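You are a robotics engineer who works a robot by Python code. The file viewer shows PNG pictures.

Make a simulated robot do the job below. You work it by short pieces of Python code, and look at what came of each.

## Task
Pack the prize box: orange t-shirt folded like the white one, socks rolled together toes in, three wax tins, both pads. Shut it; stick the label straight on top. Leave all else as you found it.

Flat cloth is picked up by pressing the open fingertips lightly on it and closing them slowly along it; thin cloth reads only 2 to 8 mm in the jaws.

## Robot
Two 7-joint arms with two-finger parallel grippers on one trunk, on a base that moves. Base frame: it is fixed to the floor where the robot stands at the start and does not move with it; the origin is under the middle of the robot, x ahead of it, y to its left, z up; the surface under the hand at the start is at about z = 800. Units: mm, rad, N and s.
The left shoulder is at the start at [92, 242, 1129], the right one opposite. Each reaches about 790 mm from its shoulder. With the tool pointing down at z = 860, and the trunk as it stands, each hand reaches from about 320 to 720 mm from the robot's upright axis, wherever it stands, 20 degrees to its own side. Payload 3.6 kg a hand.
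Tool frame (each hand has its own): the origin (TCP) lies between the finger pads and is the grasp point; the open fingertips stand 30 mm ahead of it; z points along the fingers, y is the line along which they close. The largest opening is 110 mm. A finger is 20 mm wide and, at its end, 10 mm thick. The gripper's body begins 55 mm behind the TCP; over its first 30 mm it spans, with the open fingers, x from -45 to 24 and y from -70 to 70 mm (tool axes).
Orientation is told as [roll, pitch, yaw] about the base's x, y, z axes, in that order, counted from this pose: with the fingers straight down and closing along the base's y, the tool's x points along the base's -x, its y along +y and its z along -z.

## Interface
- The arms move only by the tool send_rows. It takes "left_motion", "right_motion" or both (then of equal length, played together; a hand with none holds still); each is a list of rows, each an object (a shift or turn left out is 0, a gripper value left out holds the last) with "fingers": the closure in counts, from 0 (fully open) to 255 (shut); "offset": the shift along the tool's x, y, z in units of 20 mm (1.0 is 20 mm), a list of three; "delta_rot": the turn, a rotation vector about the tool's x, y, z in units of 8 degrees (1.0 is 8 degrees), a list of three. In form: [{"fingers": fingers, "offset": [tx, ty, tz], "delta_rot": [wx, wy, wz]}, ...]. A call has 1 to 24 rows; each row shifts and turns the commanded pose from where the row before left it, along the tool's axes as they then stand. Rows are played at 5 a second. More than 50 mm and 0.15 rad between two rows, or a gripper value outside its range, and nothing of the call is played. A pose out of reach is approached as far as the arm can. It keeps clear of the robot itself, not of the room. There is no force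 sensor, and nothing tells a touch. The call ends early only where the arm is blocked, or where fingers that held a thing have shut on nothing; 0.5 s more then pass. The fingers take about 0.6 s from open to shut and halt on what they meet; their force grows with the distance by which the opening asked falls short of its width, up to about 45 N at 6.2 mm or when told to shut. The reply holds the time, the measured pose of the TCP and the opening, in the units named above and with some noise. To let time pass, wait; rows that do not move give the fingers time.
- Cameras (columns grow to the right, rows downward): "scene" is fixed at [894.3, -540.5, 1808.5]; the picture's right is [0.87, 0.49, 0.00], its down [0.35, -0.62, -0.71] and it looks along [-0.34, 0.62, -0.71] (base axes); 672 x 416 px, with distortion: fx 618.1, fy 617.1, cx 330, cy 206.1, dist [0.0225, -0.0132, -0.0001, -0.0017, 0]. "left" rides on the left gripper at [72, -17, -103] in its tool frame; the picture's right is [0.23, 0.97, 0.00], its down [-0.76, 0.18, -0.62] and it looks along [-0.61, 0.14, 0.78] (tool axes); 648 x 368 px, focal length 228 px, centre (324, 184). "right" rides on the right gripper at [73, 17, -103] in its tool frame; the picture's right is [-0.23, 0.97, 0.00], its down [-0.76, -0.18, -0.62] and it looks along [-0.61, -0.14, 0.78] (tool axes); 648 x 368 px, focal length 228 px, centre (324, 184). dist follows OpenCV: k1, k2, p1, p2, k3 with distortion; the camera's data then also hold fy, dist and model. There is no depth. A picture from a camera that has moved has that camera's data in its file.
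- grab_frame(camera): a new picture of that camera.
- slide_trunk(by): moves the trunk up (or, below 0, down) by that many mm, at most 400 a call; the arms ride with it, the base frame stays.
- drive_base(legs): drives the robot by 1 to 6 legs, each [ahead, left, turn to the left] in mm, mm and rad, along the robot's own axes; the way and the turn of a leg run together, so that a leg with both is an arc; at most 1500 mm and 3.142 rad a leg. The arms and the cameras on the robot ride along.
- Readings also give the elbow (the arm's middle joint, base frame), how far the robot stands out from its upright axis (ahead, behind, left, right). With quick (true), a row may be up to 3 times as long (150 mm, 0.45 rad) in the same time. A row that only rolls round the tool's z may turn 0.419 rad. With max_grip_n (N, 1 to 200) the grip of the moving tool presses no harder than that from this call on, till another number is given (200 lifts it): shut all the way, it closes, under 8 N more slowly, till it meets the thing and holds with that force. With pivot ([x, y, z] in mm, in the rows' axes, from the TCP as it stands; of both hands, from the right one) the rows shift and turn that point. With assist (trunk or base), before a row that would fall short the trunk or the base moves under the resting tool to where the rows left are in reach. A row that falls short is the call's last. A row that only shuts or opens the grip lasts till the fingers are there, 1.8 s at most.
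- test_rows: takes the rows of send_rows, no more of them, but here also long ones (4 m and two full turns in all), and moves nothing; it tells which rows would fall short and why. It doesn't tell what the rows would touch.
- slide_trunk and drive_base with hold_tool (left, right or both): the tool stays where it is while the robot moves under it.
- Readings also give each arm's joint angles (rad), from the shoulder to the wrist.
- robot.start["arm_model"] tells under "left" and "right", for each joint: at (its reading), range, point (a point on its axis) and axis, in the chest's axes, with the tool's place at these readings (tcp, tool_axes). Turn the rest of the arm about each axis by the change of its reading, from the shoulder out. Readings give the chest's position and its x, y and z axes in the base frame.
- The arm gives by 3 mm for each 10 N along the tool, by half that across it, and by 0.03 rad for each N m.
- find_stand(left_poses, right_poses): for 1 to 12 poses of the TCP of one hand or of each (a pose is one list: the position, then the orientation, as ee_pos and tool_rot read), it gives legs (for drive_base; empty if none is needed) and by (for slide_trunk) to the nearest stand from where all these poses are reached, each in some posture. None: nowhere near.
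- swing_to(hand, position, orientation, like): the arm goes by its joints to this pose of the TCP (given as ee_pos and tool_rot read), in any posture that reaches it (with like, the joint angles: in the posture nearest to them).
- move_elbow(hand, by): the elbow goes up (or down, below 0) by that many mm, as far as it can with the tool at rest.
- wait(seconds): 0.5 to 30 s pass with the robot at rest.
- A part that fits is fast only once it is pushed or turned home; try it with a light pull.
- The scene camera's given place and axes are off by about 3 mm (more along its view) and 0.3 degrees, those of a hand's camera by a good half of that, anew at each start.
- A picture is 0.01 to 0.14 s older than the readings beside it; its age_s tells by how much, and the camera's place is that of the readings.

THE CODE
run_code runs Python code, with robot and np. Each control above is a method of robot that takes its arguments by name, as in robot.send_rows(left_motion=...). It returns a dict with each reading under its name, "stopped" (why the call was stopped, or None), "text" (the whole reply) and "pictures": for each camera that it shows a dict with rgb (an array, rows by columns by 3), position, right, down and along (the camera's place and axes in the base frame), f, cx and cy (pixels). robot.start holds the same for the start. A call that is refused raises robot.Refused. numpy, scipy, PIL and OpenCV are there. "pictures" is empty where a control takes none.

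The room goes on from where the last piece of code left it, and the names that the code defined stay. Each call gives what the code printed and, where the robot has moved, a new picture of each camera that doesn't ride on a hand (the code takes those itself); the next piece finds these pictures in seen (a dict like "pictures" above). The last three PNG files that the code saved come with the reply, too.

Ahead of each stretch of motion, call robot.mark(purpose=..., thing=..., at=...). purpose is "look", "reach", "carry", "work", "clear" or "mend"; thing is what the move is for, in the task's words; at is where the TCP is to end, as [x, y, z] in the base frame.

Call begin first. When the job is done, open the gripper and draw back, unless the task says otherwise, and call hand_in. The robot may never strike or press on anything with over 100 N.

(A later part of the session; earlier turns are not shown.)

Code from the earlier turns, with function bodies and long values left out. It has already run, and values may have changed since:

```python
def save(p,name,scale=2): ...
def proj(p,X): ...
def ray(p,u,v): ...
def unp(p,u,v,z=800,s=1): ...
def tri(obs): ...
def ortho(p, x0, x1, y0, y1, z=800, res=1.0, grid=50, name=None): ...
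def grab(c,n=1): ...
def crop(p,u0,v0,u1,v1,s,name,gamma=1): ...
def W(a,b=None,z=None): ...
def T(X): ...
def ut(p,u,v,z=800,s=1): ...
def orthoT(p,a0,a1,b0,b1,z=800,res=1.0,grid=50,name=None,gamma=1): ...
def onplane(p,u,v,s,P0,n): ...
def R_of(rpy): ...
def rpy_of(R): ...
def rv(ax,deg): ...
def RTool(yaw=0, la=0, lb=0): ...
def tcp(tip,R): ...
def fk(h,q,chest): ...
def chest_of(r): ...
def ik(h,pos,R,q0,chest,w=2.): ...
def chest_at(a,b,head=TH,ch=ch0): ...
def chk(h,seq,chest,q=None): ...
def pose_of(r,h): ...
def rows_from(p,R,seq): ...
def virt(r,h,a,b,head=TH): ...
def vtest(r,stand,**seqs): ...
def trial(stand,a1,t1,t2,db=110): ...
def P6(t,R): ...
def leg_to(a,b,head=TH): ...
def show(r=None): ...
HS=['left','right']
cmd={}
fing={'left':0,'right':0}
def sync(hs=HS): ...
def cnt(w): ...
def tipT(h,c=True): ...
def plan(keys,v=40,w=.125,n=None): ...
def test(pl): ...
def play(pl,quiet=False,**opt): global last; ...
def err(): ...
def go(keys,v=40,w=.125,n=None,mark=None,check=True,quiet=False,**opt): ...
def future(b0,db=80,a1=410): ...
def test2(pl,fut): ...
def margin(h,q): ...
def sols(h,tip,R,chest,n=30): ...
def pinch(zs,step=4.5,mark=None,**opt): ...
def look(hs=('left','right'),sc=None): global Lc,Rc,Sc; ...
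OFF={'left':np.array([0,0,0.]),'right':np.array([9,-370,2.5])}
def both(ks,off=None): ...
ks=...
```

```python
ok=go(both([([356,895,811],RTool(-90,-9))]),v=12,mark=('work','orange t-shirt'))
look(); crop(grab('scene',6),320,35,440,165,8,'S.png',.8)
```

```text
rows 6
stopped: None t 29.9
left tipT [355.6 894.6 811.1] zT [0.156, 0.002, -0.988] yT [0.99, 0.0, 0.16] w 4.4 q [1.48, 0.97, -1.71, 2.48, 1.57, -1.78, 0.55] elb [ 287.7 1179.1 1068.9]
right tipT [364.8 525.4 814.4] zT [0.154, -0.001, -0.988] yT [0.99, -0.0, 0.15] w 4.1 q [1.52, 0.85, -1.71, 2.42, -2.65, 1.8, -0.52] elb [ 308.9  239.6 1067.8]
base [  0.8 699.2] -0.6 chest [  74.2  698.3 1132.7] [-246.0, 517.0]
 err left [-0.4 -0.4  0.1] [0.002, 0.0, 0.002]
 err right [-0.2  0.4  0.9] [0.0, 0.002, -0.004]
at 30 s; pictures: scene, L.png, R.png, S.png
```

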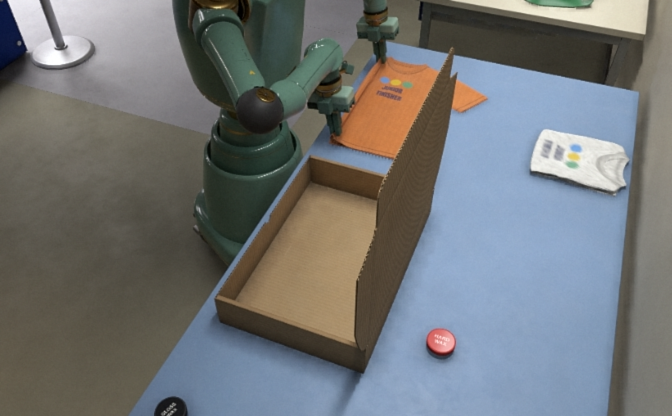

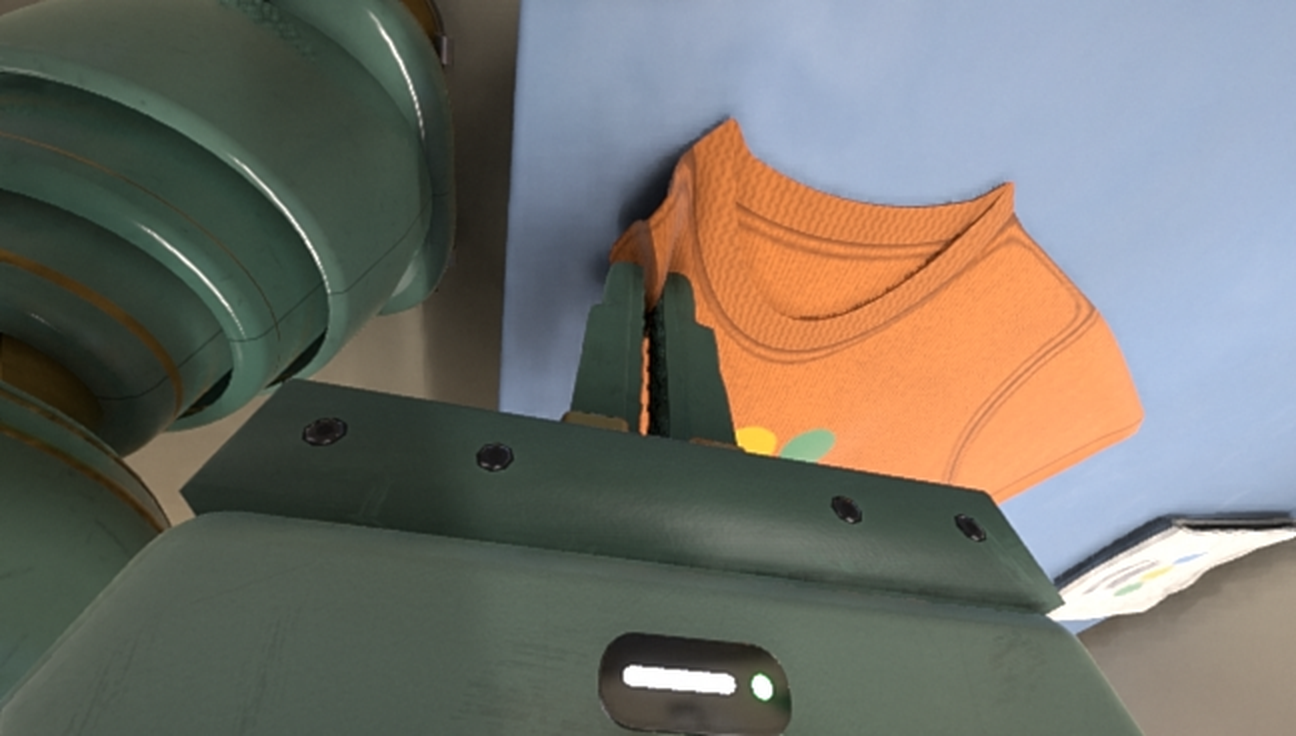

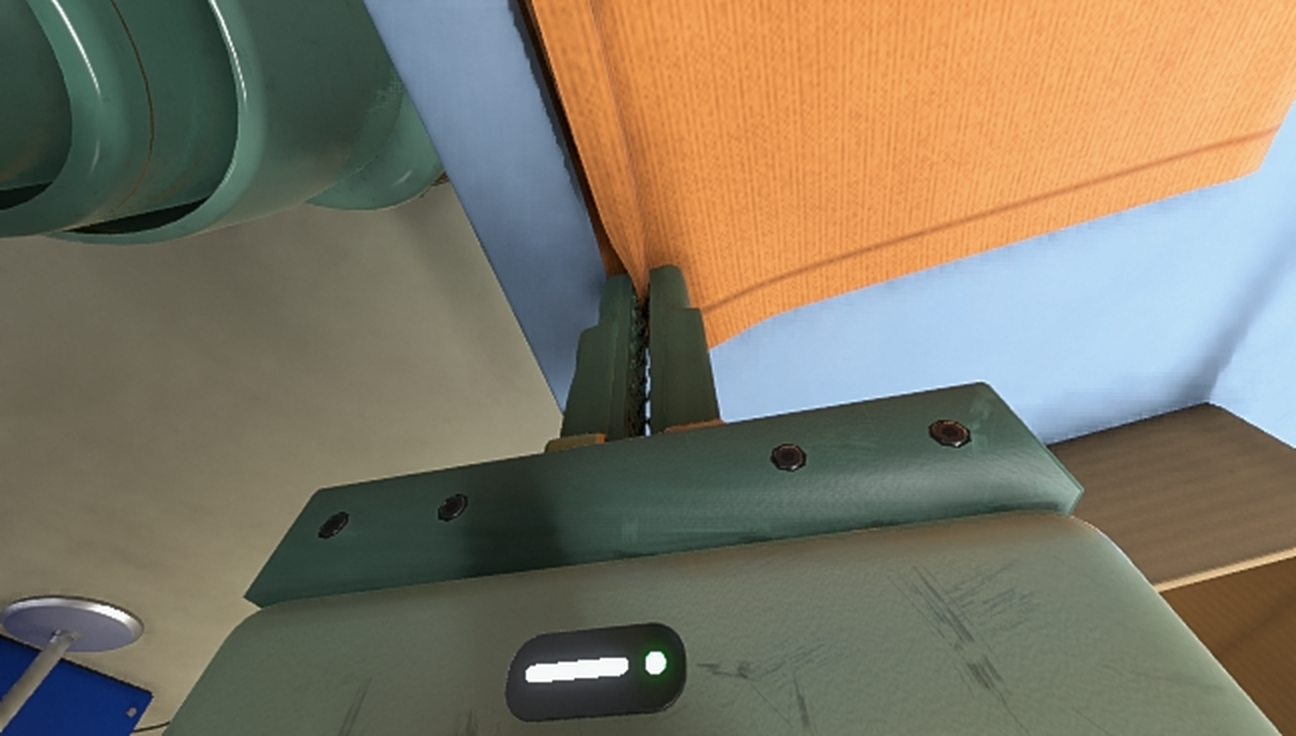

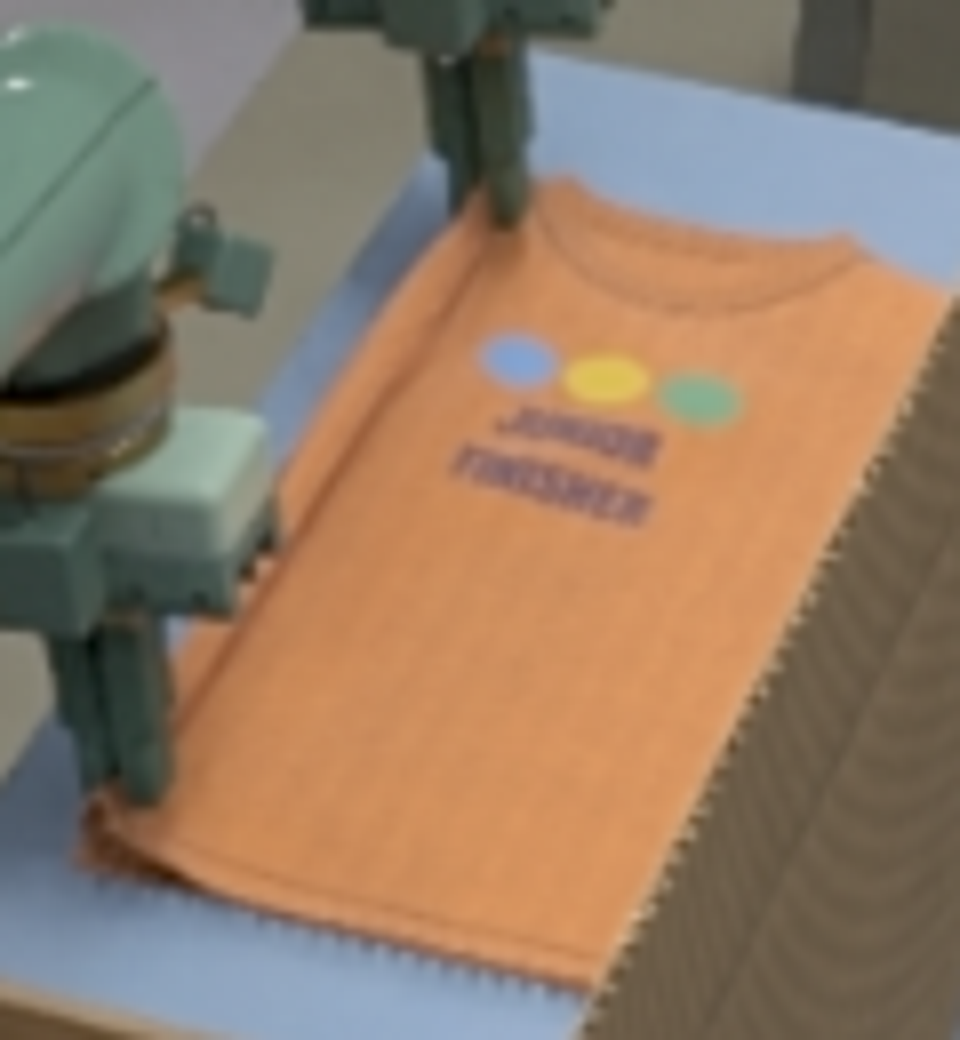

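```python
go(both([([353,895,816],None,28),([356,895,850],RTool(-90,-7),40),([430,895,875],RTool(-90,-3),50),([500,895,865],RTool(-90),50)]),v=[5,20,35,35],mark=('clear','orange t-shirt'))
look(); Sc=grab('scene',6); orthoT(Sc,280,760,440,1040,z=804,res=.6,name='S.png');
```

```text
rows 9
stopped: None t 32.1
left tipT [500.5 895.2 865.3] zT [-0.003, -0.001, -1.0] yT [1.0, -0.0, -0.0] w 50.3 q [1.66, 0.78, -1.57, 1.84, 2.06, -1.84, 0.09] elb [ 338.8 1135.5 1103.1]
right tipT [508.7 525.5 868.4] zT [-0.003, 0.002, -1.0] yT [1.0, -0.0, -0.0] w 50.0 q [1.7, 0.67, -1.6, 1.77, -2.22, 1.83, -1.05] elb [ 351.4  282.9 1107.9]
base [  0.7 699.2] -0.6 chest [  74.5  698.3 1132.7] [-246.0, 517.0]
 err left [0.5 0.2 0.3] [-0.001, 0.003, -0.001]
 err right [-0.3  0.5  0.9] [0.002, 0.003, -0.002]
at 32 s; pictures: scene, L.png, R.png, S.png
```

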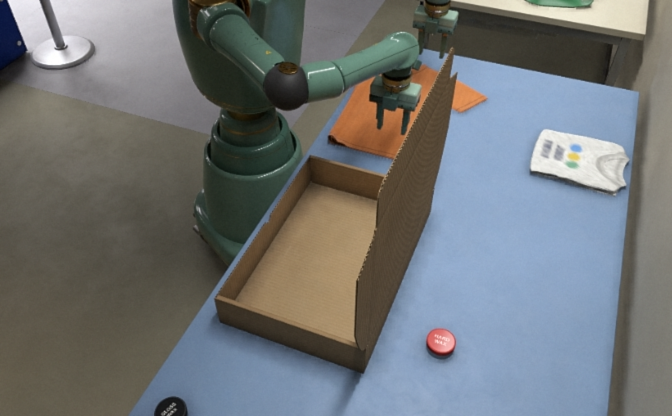

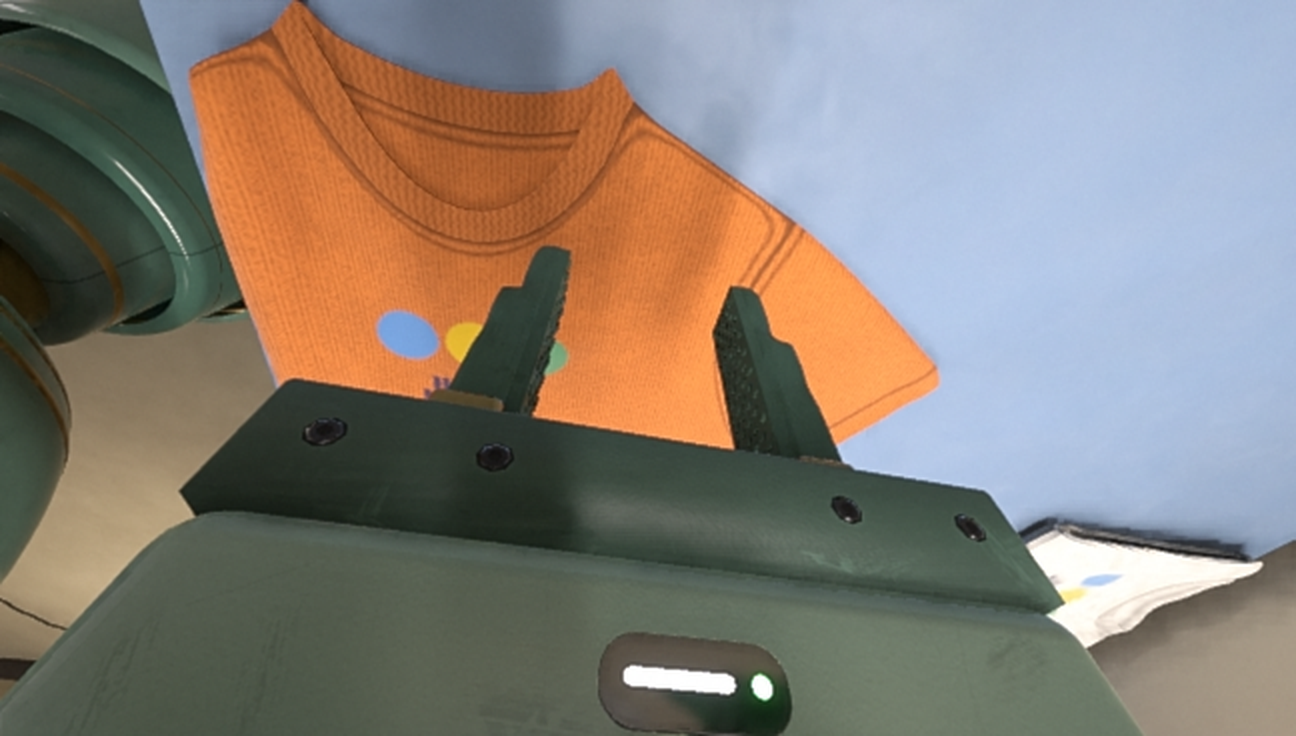

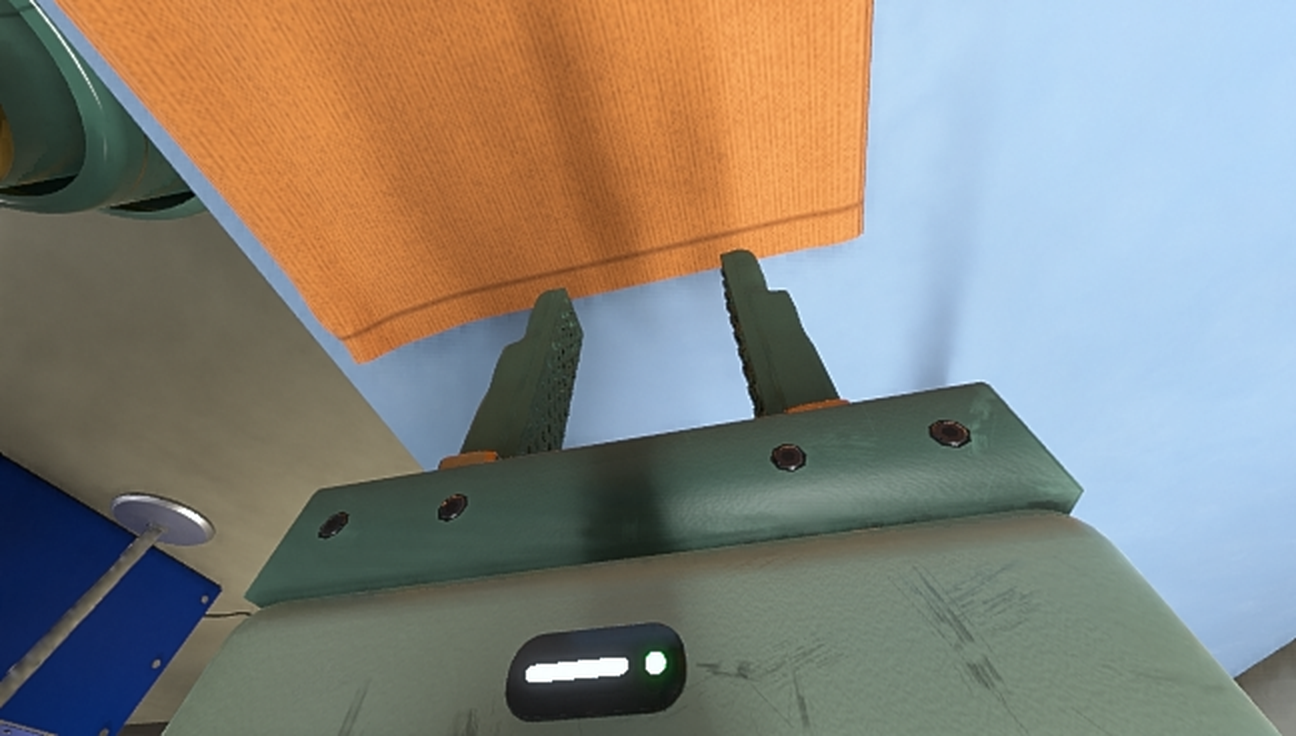

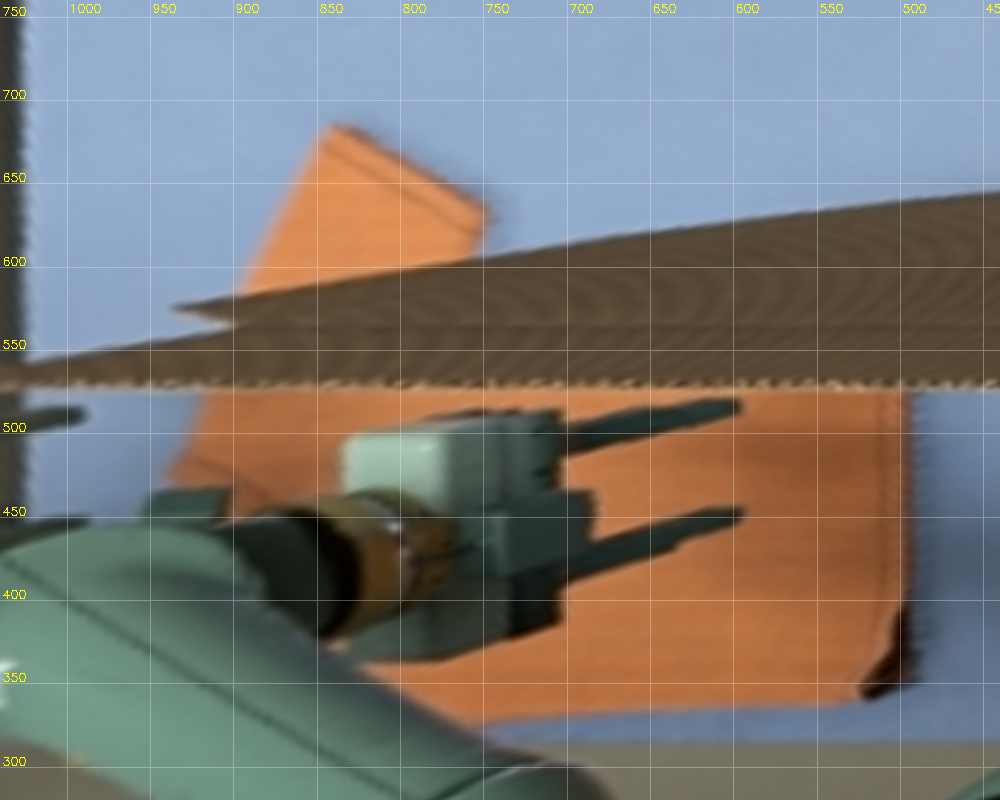

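```python
orthoT(Lc,280,720,700,1000,z=805,res=.45,name='a.png'); orthoT(Rc,280,720,440,740,z=805,res=.45,name='b.png')
print('collar tips',ut(Lc,297,0,808,2),ut(Lc,612,68,803,2),'corner',ut(Lc,190,70,812,2),'sleeve',ut(Lc,938,376,802,2))
print('R far edge',ut(Rc,874,0,804,2),ut(Rc,862,234,804,2),'near corner',ut(Rc,360,362,820,2),ut(Rc,55,0,818,2))
```

```text
collar tips [372.2 942.9 808. ] [474.9 947.5 803. ] corner [334.1 914.8 812. ] sleeve [676.2 847.6 802. ]
R far edge [599.6 583.  804. ] [600.  499.5 804. ] near corner [352.3 495.6 820. ] [344.7 643.  818. ]
at 32 s; pictures: a.png, b.png
```

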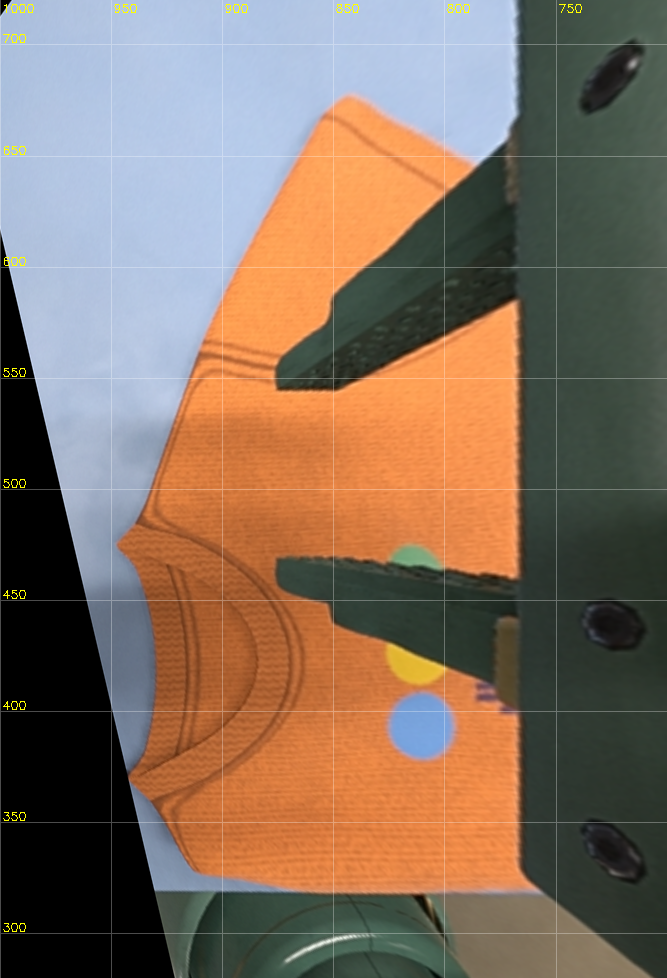

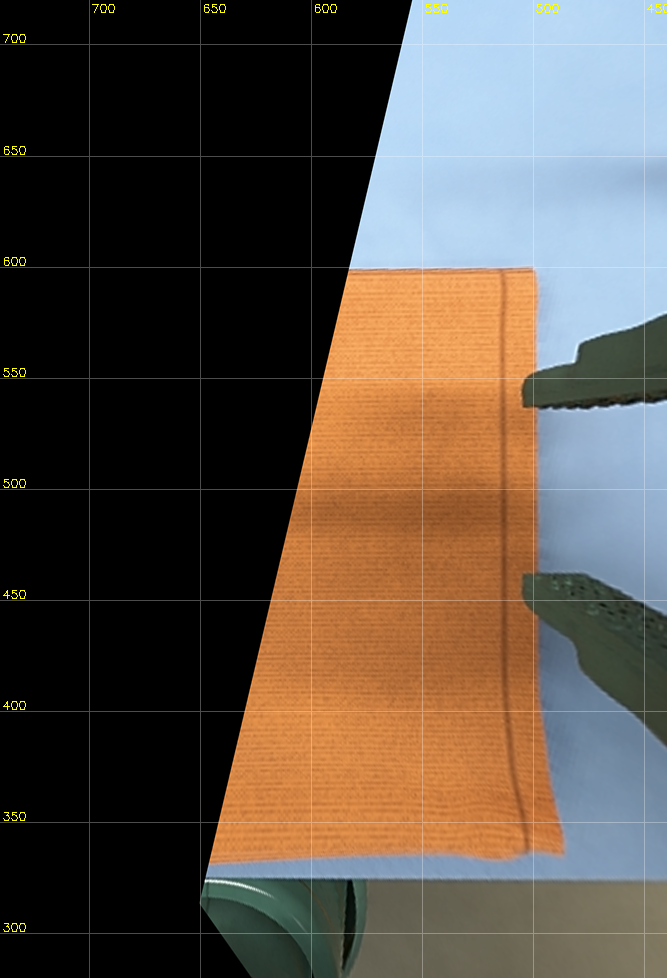

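```python
def pinch(hs,shift=(0,0,0),step=4.,mark=None,wend=14,**opt):
    pl={}
    n=max(int(np.ceil((110*(1-fing[h]/255)-wend)/step)) for h in hs)
    for h in hs:
        t=tipT(h); R=cmd[h][1]; w0=110*(1-fing[h]/255)
        sh=np.array(shift[h] if isinstance(shift,dict) else shift,float)
        ws=list(np.linspace(w0,wend,n+1)[1:])+[4]
        pl[h]=[(tcp(t+sh*(w0-w)/(w0-4)+[0,0,.03*(i%2)],R),R,cnt(w) if w>4 else 255) for i,w in enumerate(ws)]
        pl[h].append(pl[h][-1])
    if mark: robot.mark(purpose=mark[0],thing=mark[1],at=[round(float(x),1) for x in next(iter(pl.values()))[-1][0]])
    return play(pl,**opt)
OFF['right']=np.array([9,-364,2.5])
go(both([([513,895,815],None),([514,895,798],None)]),v=[22,8],mark=('reach','orange t-shirt'))
```

```text
rows 7
stopped: None t 33.8
left tipT [513.6 895.6 800. ] zT [0.002, -0.002, -1.0] yT [1.0, 0.0, 0.0] w 50.3 q [1.51, 0.73, -1.56, 1.73, 1.88, -1.73, -0.02] elb [ 340.4 1123.2 1064.9]
right tipT [522.9 531.1 802.8] zT [0.002, -0.0, -1.0] yT [1.0, -0.0, 0.0] w 50.0 q [1.57, 0.61, -1.63, 1.65, -2.26, 1.69, -1.03] elb [ 356.5  299.2 1073. ]
base [  0.7 699.2] -0.6 chest [  73.4  698.2 1132.9] [-246.0, 517.0]
 err left [-0.4  0.6  2. ] [-0.002, -0.002, 0.002]
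 err right [-0.1  0.1  2.3] [-0.0, -0.002, -0.004]
at 34 s; pictures: scene
```

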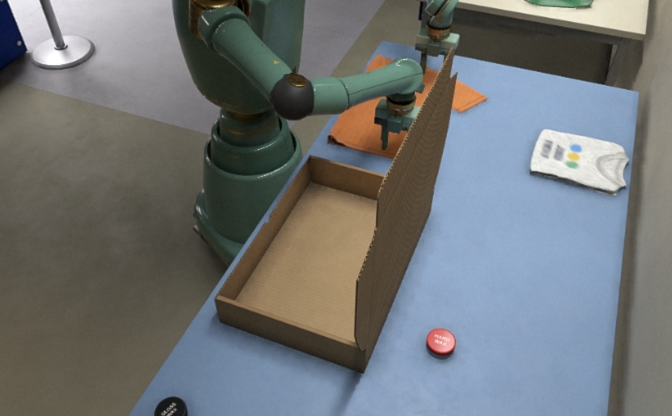

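```python
pinch(HS,shift=(-21,0,0),mark=('work','orange t-shirt'))
look(); crop(grab('scene',3),310,25,510,175,6,'S.png',.8)
```

```text
rows 12
stopped: None t 36.3
left tipT [493.9 894.8 800.1] zT [0.007, -0.004, -1.0] yT [1.0, -0.0, 0.01] w 4.8 q [1.51, 0.77, -1.57, 1.82, 1.86, -1.72, 0.04] elb [ 333.5 1133.3 1065. ]
right tipT [502.7 531.9 802.6] zT [0.0, 0.0, -1.0] yT [1.0, 0.0, 0.0] w 4.4 q [1.57, 0.64, -1.63, 1.74, -2.28, 1.7, -0.98] elb [ 351.3  289.8 1073. ]
base [  0.8 699.2] -0.6 chest [  73.7  698.3 1132.7] [-246.0, 517.0]
 err left [ 0.9 -0.2  2.1] [-0.004, -0.007, -0.004]
 err right [0.7 0.9 2.1] [0.0, 0.0, 0.0]
at 36 s; pictures: scene, L.png, R.png, S.png
```

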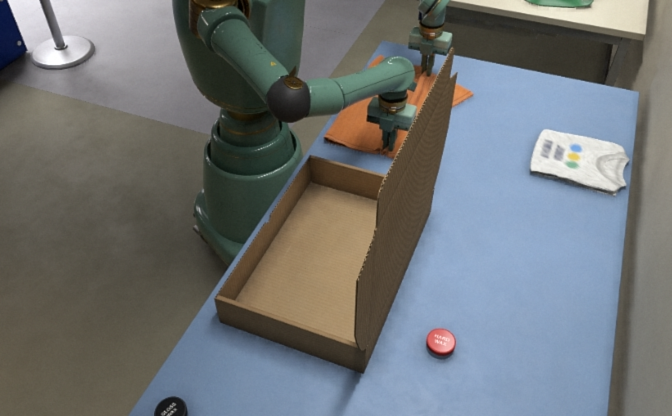

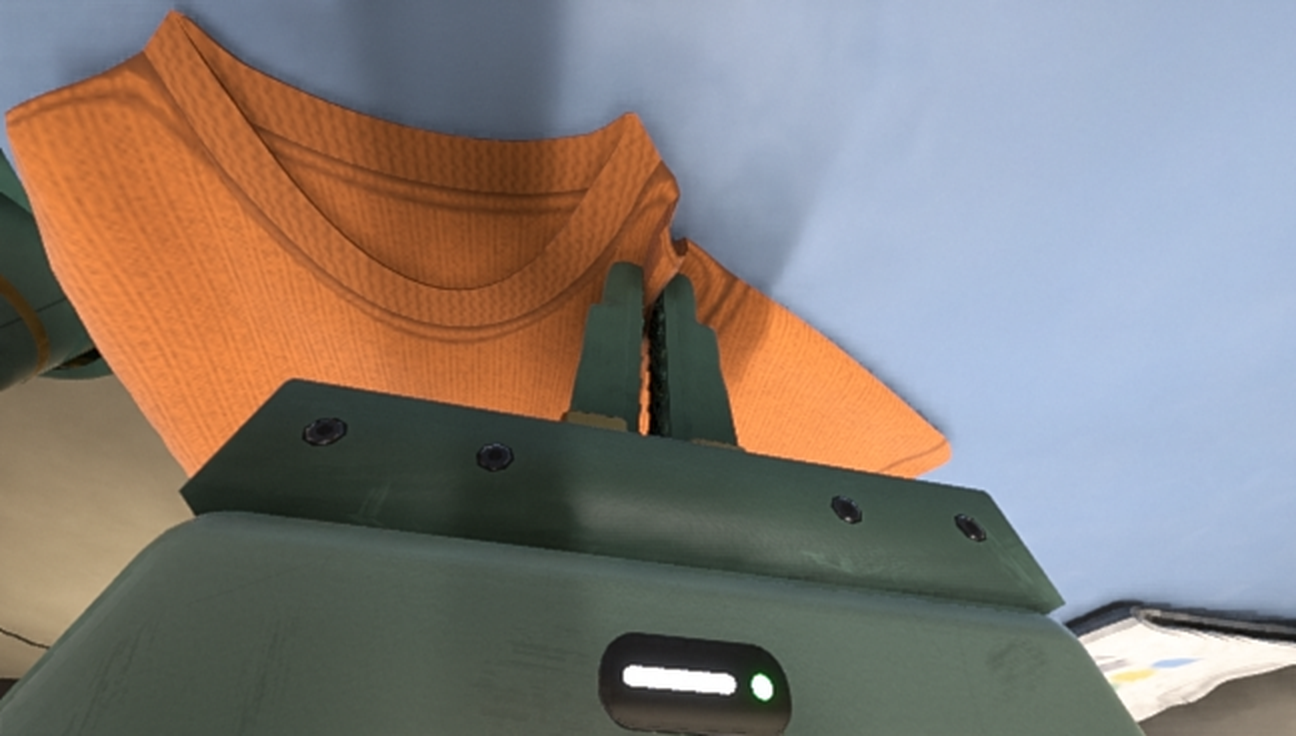

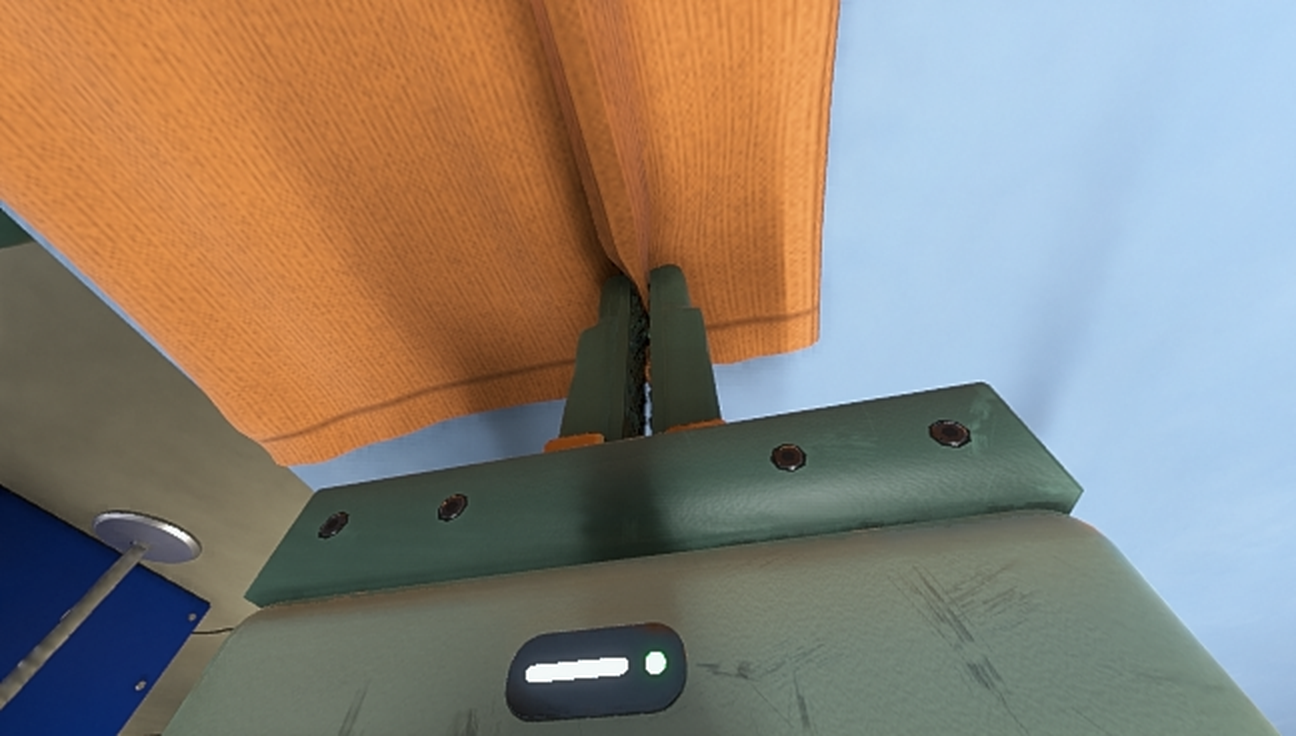

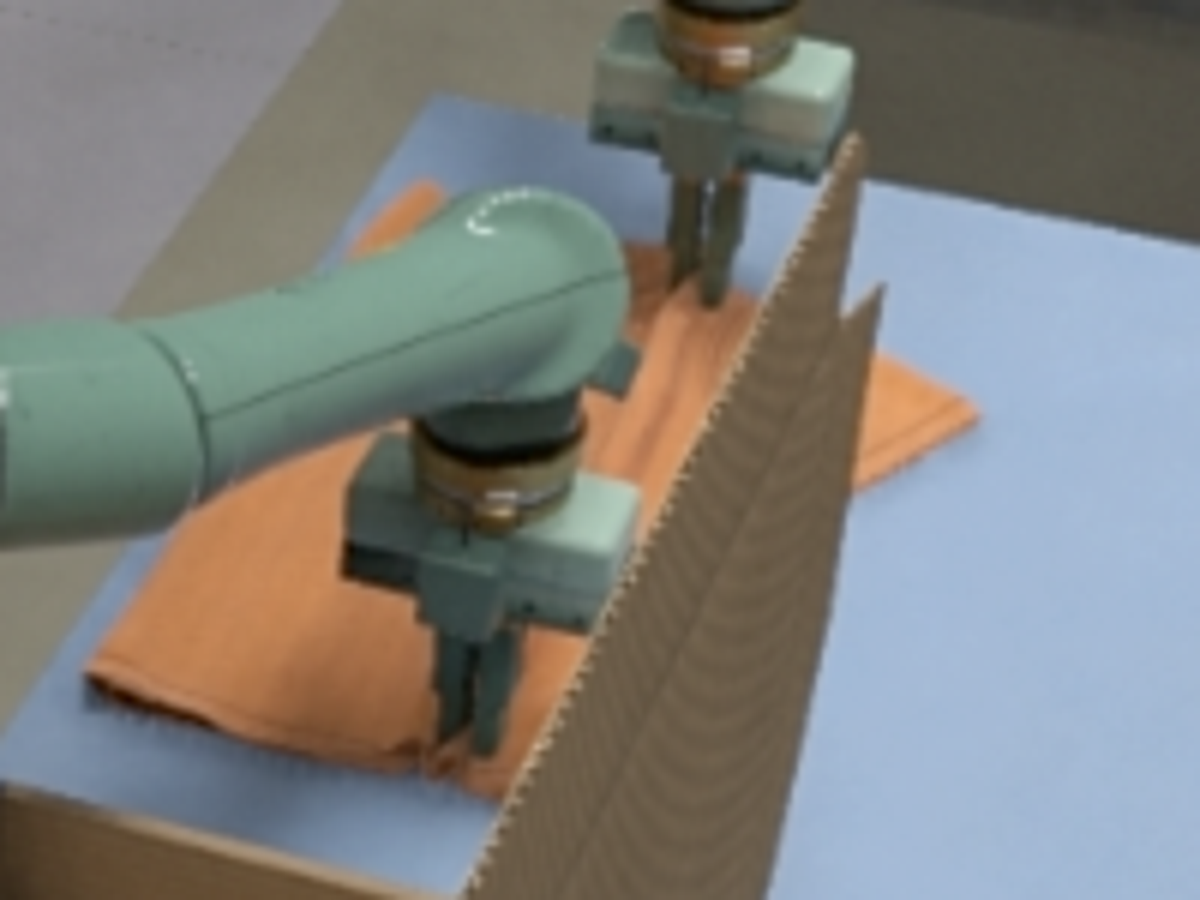

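```python
print('collar tips',ut(Lc,172,11,808,2),ut(Lc,630,113,803,2),'corner',ut(Lc,7,116,812,2),'edge',ut(Lc,55,270,814,2),ut(Lc,188,478,814,2),'sleeve',ut(Lc,950,450,802,2))
print('R far edge',ut(Rc,840,0,804,2),ut(Rc,818,345,804,2),'near corner',ut(Rc,283,465,820,2),ut(Rc,0,200,818,2))
Sc=grab('scene',4); orthoT(Sc,280,760,440,1040,z=806,res=.6,name='S.png');
```

```text
collar tips [378.6 943.3 808. ] [478.  945.5 803. ] corner [336.5 913.9 812. ] edge [327.8 872.6 814. ] [328.1 777.2 814. ] sleeve [637.6 850.7 802. ]
R far edge [562. 596. 804.] [556.9 499.7 804. ] near corner [349.5 500.9 820. ] [350.3 604.7 818. ]
at 36 s; pictures: S.png
```

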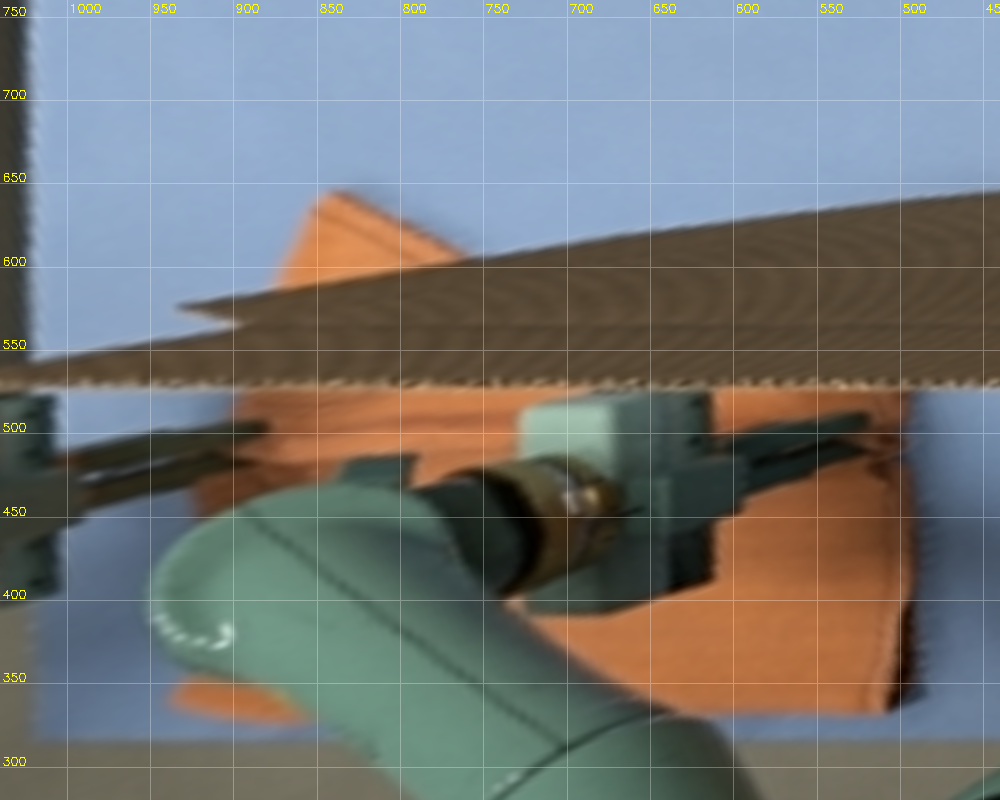

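```python
ks=[([486,895,835],RTool(-90,0)),([462,895,887],RTool(-90,2)),([418,895,934],RTool(-90,6)),([375,895,954],RTool(-90,10)),([342,895,958],RTool(-90,14))]
fut=[([385,895,900],RTool(-90,16)),([425,895,852],RTool(-90,19)),([465,895,822],RTool(-90,22)),([500,895,812],RTool(-90,25)),([525,895,812],RTool(-90,25))]
t=test2(plan(both(ks),v=22),both(fut)); print(t)
if 'every row' in t:
    go(both(ks),v=22,mark=('work','orange t-shirt'))
    look(); crop(grab('scene',3),280,0,500,175,6,'S.png',.8)
```

```text
every row is in reach
rows 13
stopped: None t 39.5
left tipT [342.1 895.2 958.2] zT [-0.241, -0.0, -0.971] yT [0.97, 0.0, -0.24] w 4.8 q [1.98, 0.93, -1.64, 2.28, 2.61, -1.97, 0.44] elb [ 302.7 1170.1 1170.1]
right tipT [351.8 530.8 961.1] zT [-0.242, 0.003, -0.97] yT [0.97, -0.0, -0.24] w 4.1 q [1.83, 0.79, -1.47, 2.2, -1.92, 2.09, -0.85] elb [ 328.8  252.3 1146.1]
base [  0.8 699.2] -0.6 chest [  74.2  697.9 1132.8] [-246.0, 517.0]
 err left [0.1 0.2 0.2] [0.0, -0.001, 0.001]
 err right [ 0.8 -0.2  0.6] [0.003, -0.0, -0.002]
at 41 s; pictures: scene, L.png, R.png, S.png
```

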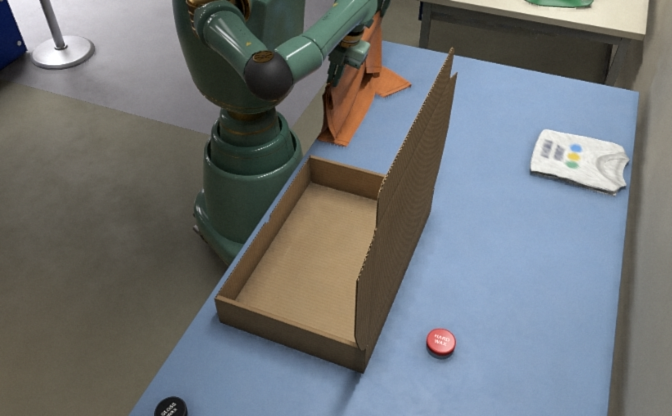

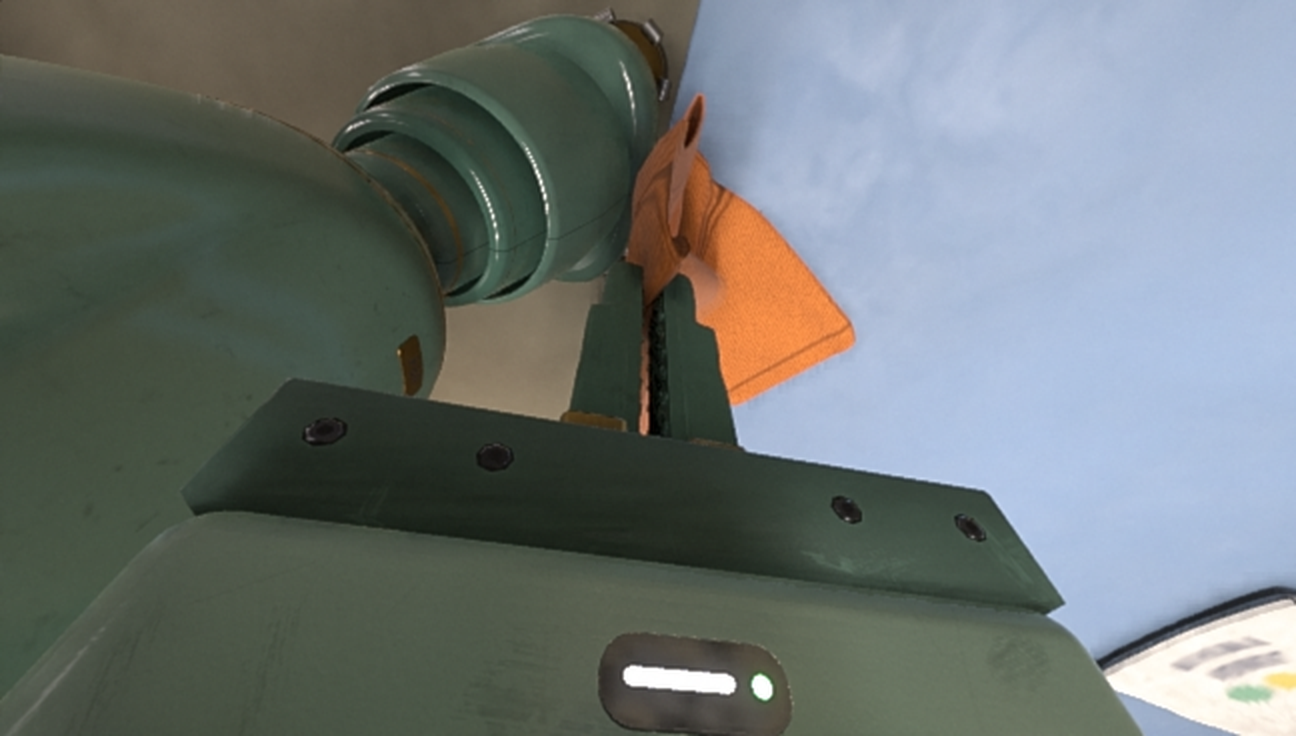

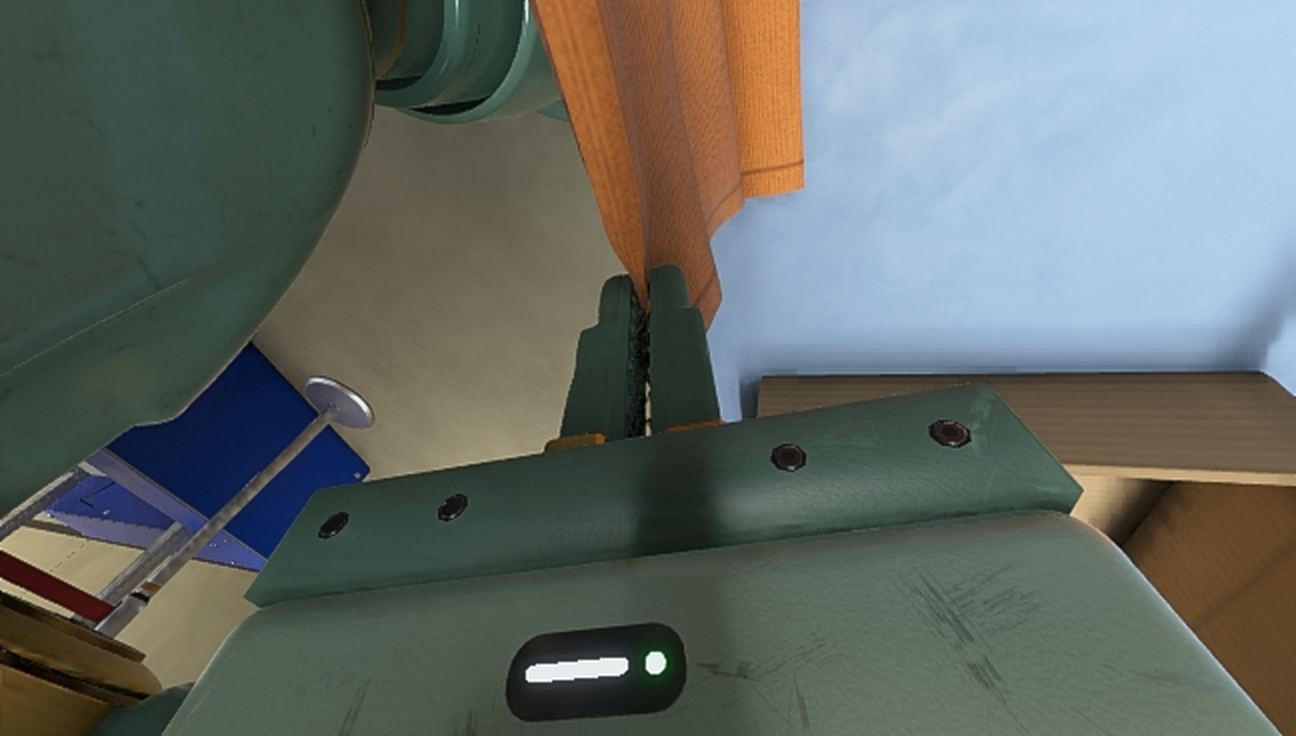

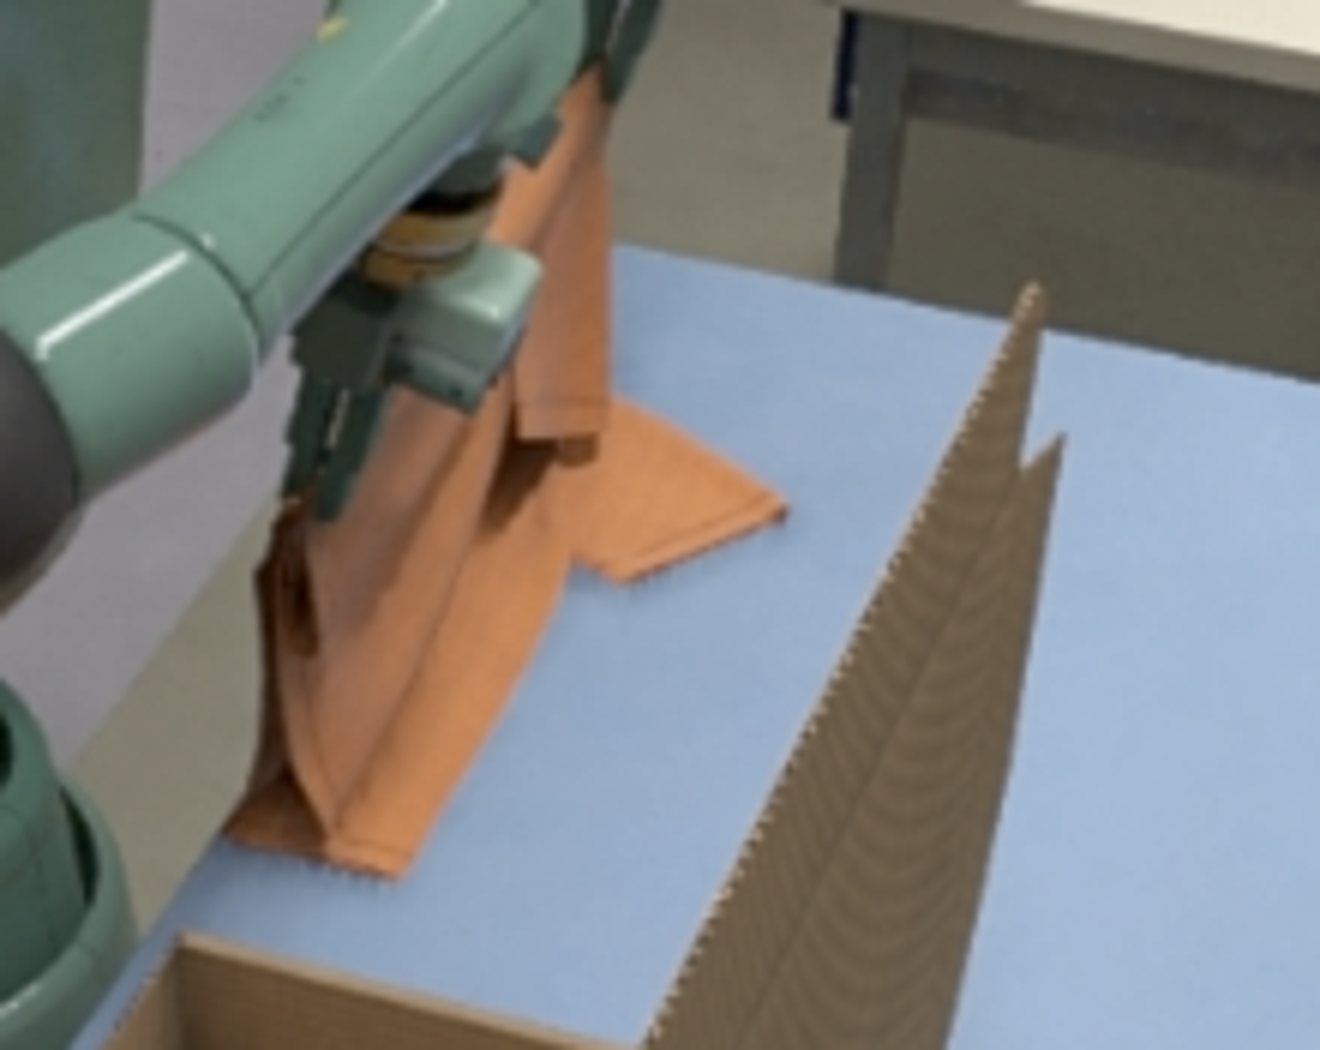

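```python
Sc=grab('scene',10); crop(Sc,305,60,385,155,12,'S.png',.6)
Rc=grab('right',5); crop(Rc,250,0,430,190,6,'R.png',.9)
Lc=grab('left',5); crop(Lc,290,30,440,220,6,'L.png',.9)
```

```text
at 41 s; pictures: S.png, R.png, L.png
```

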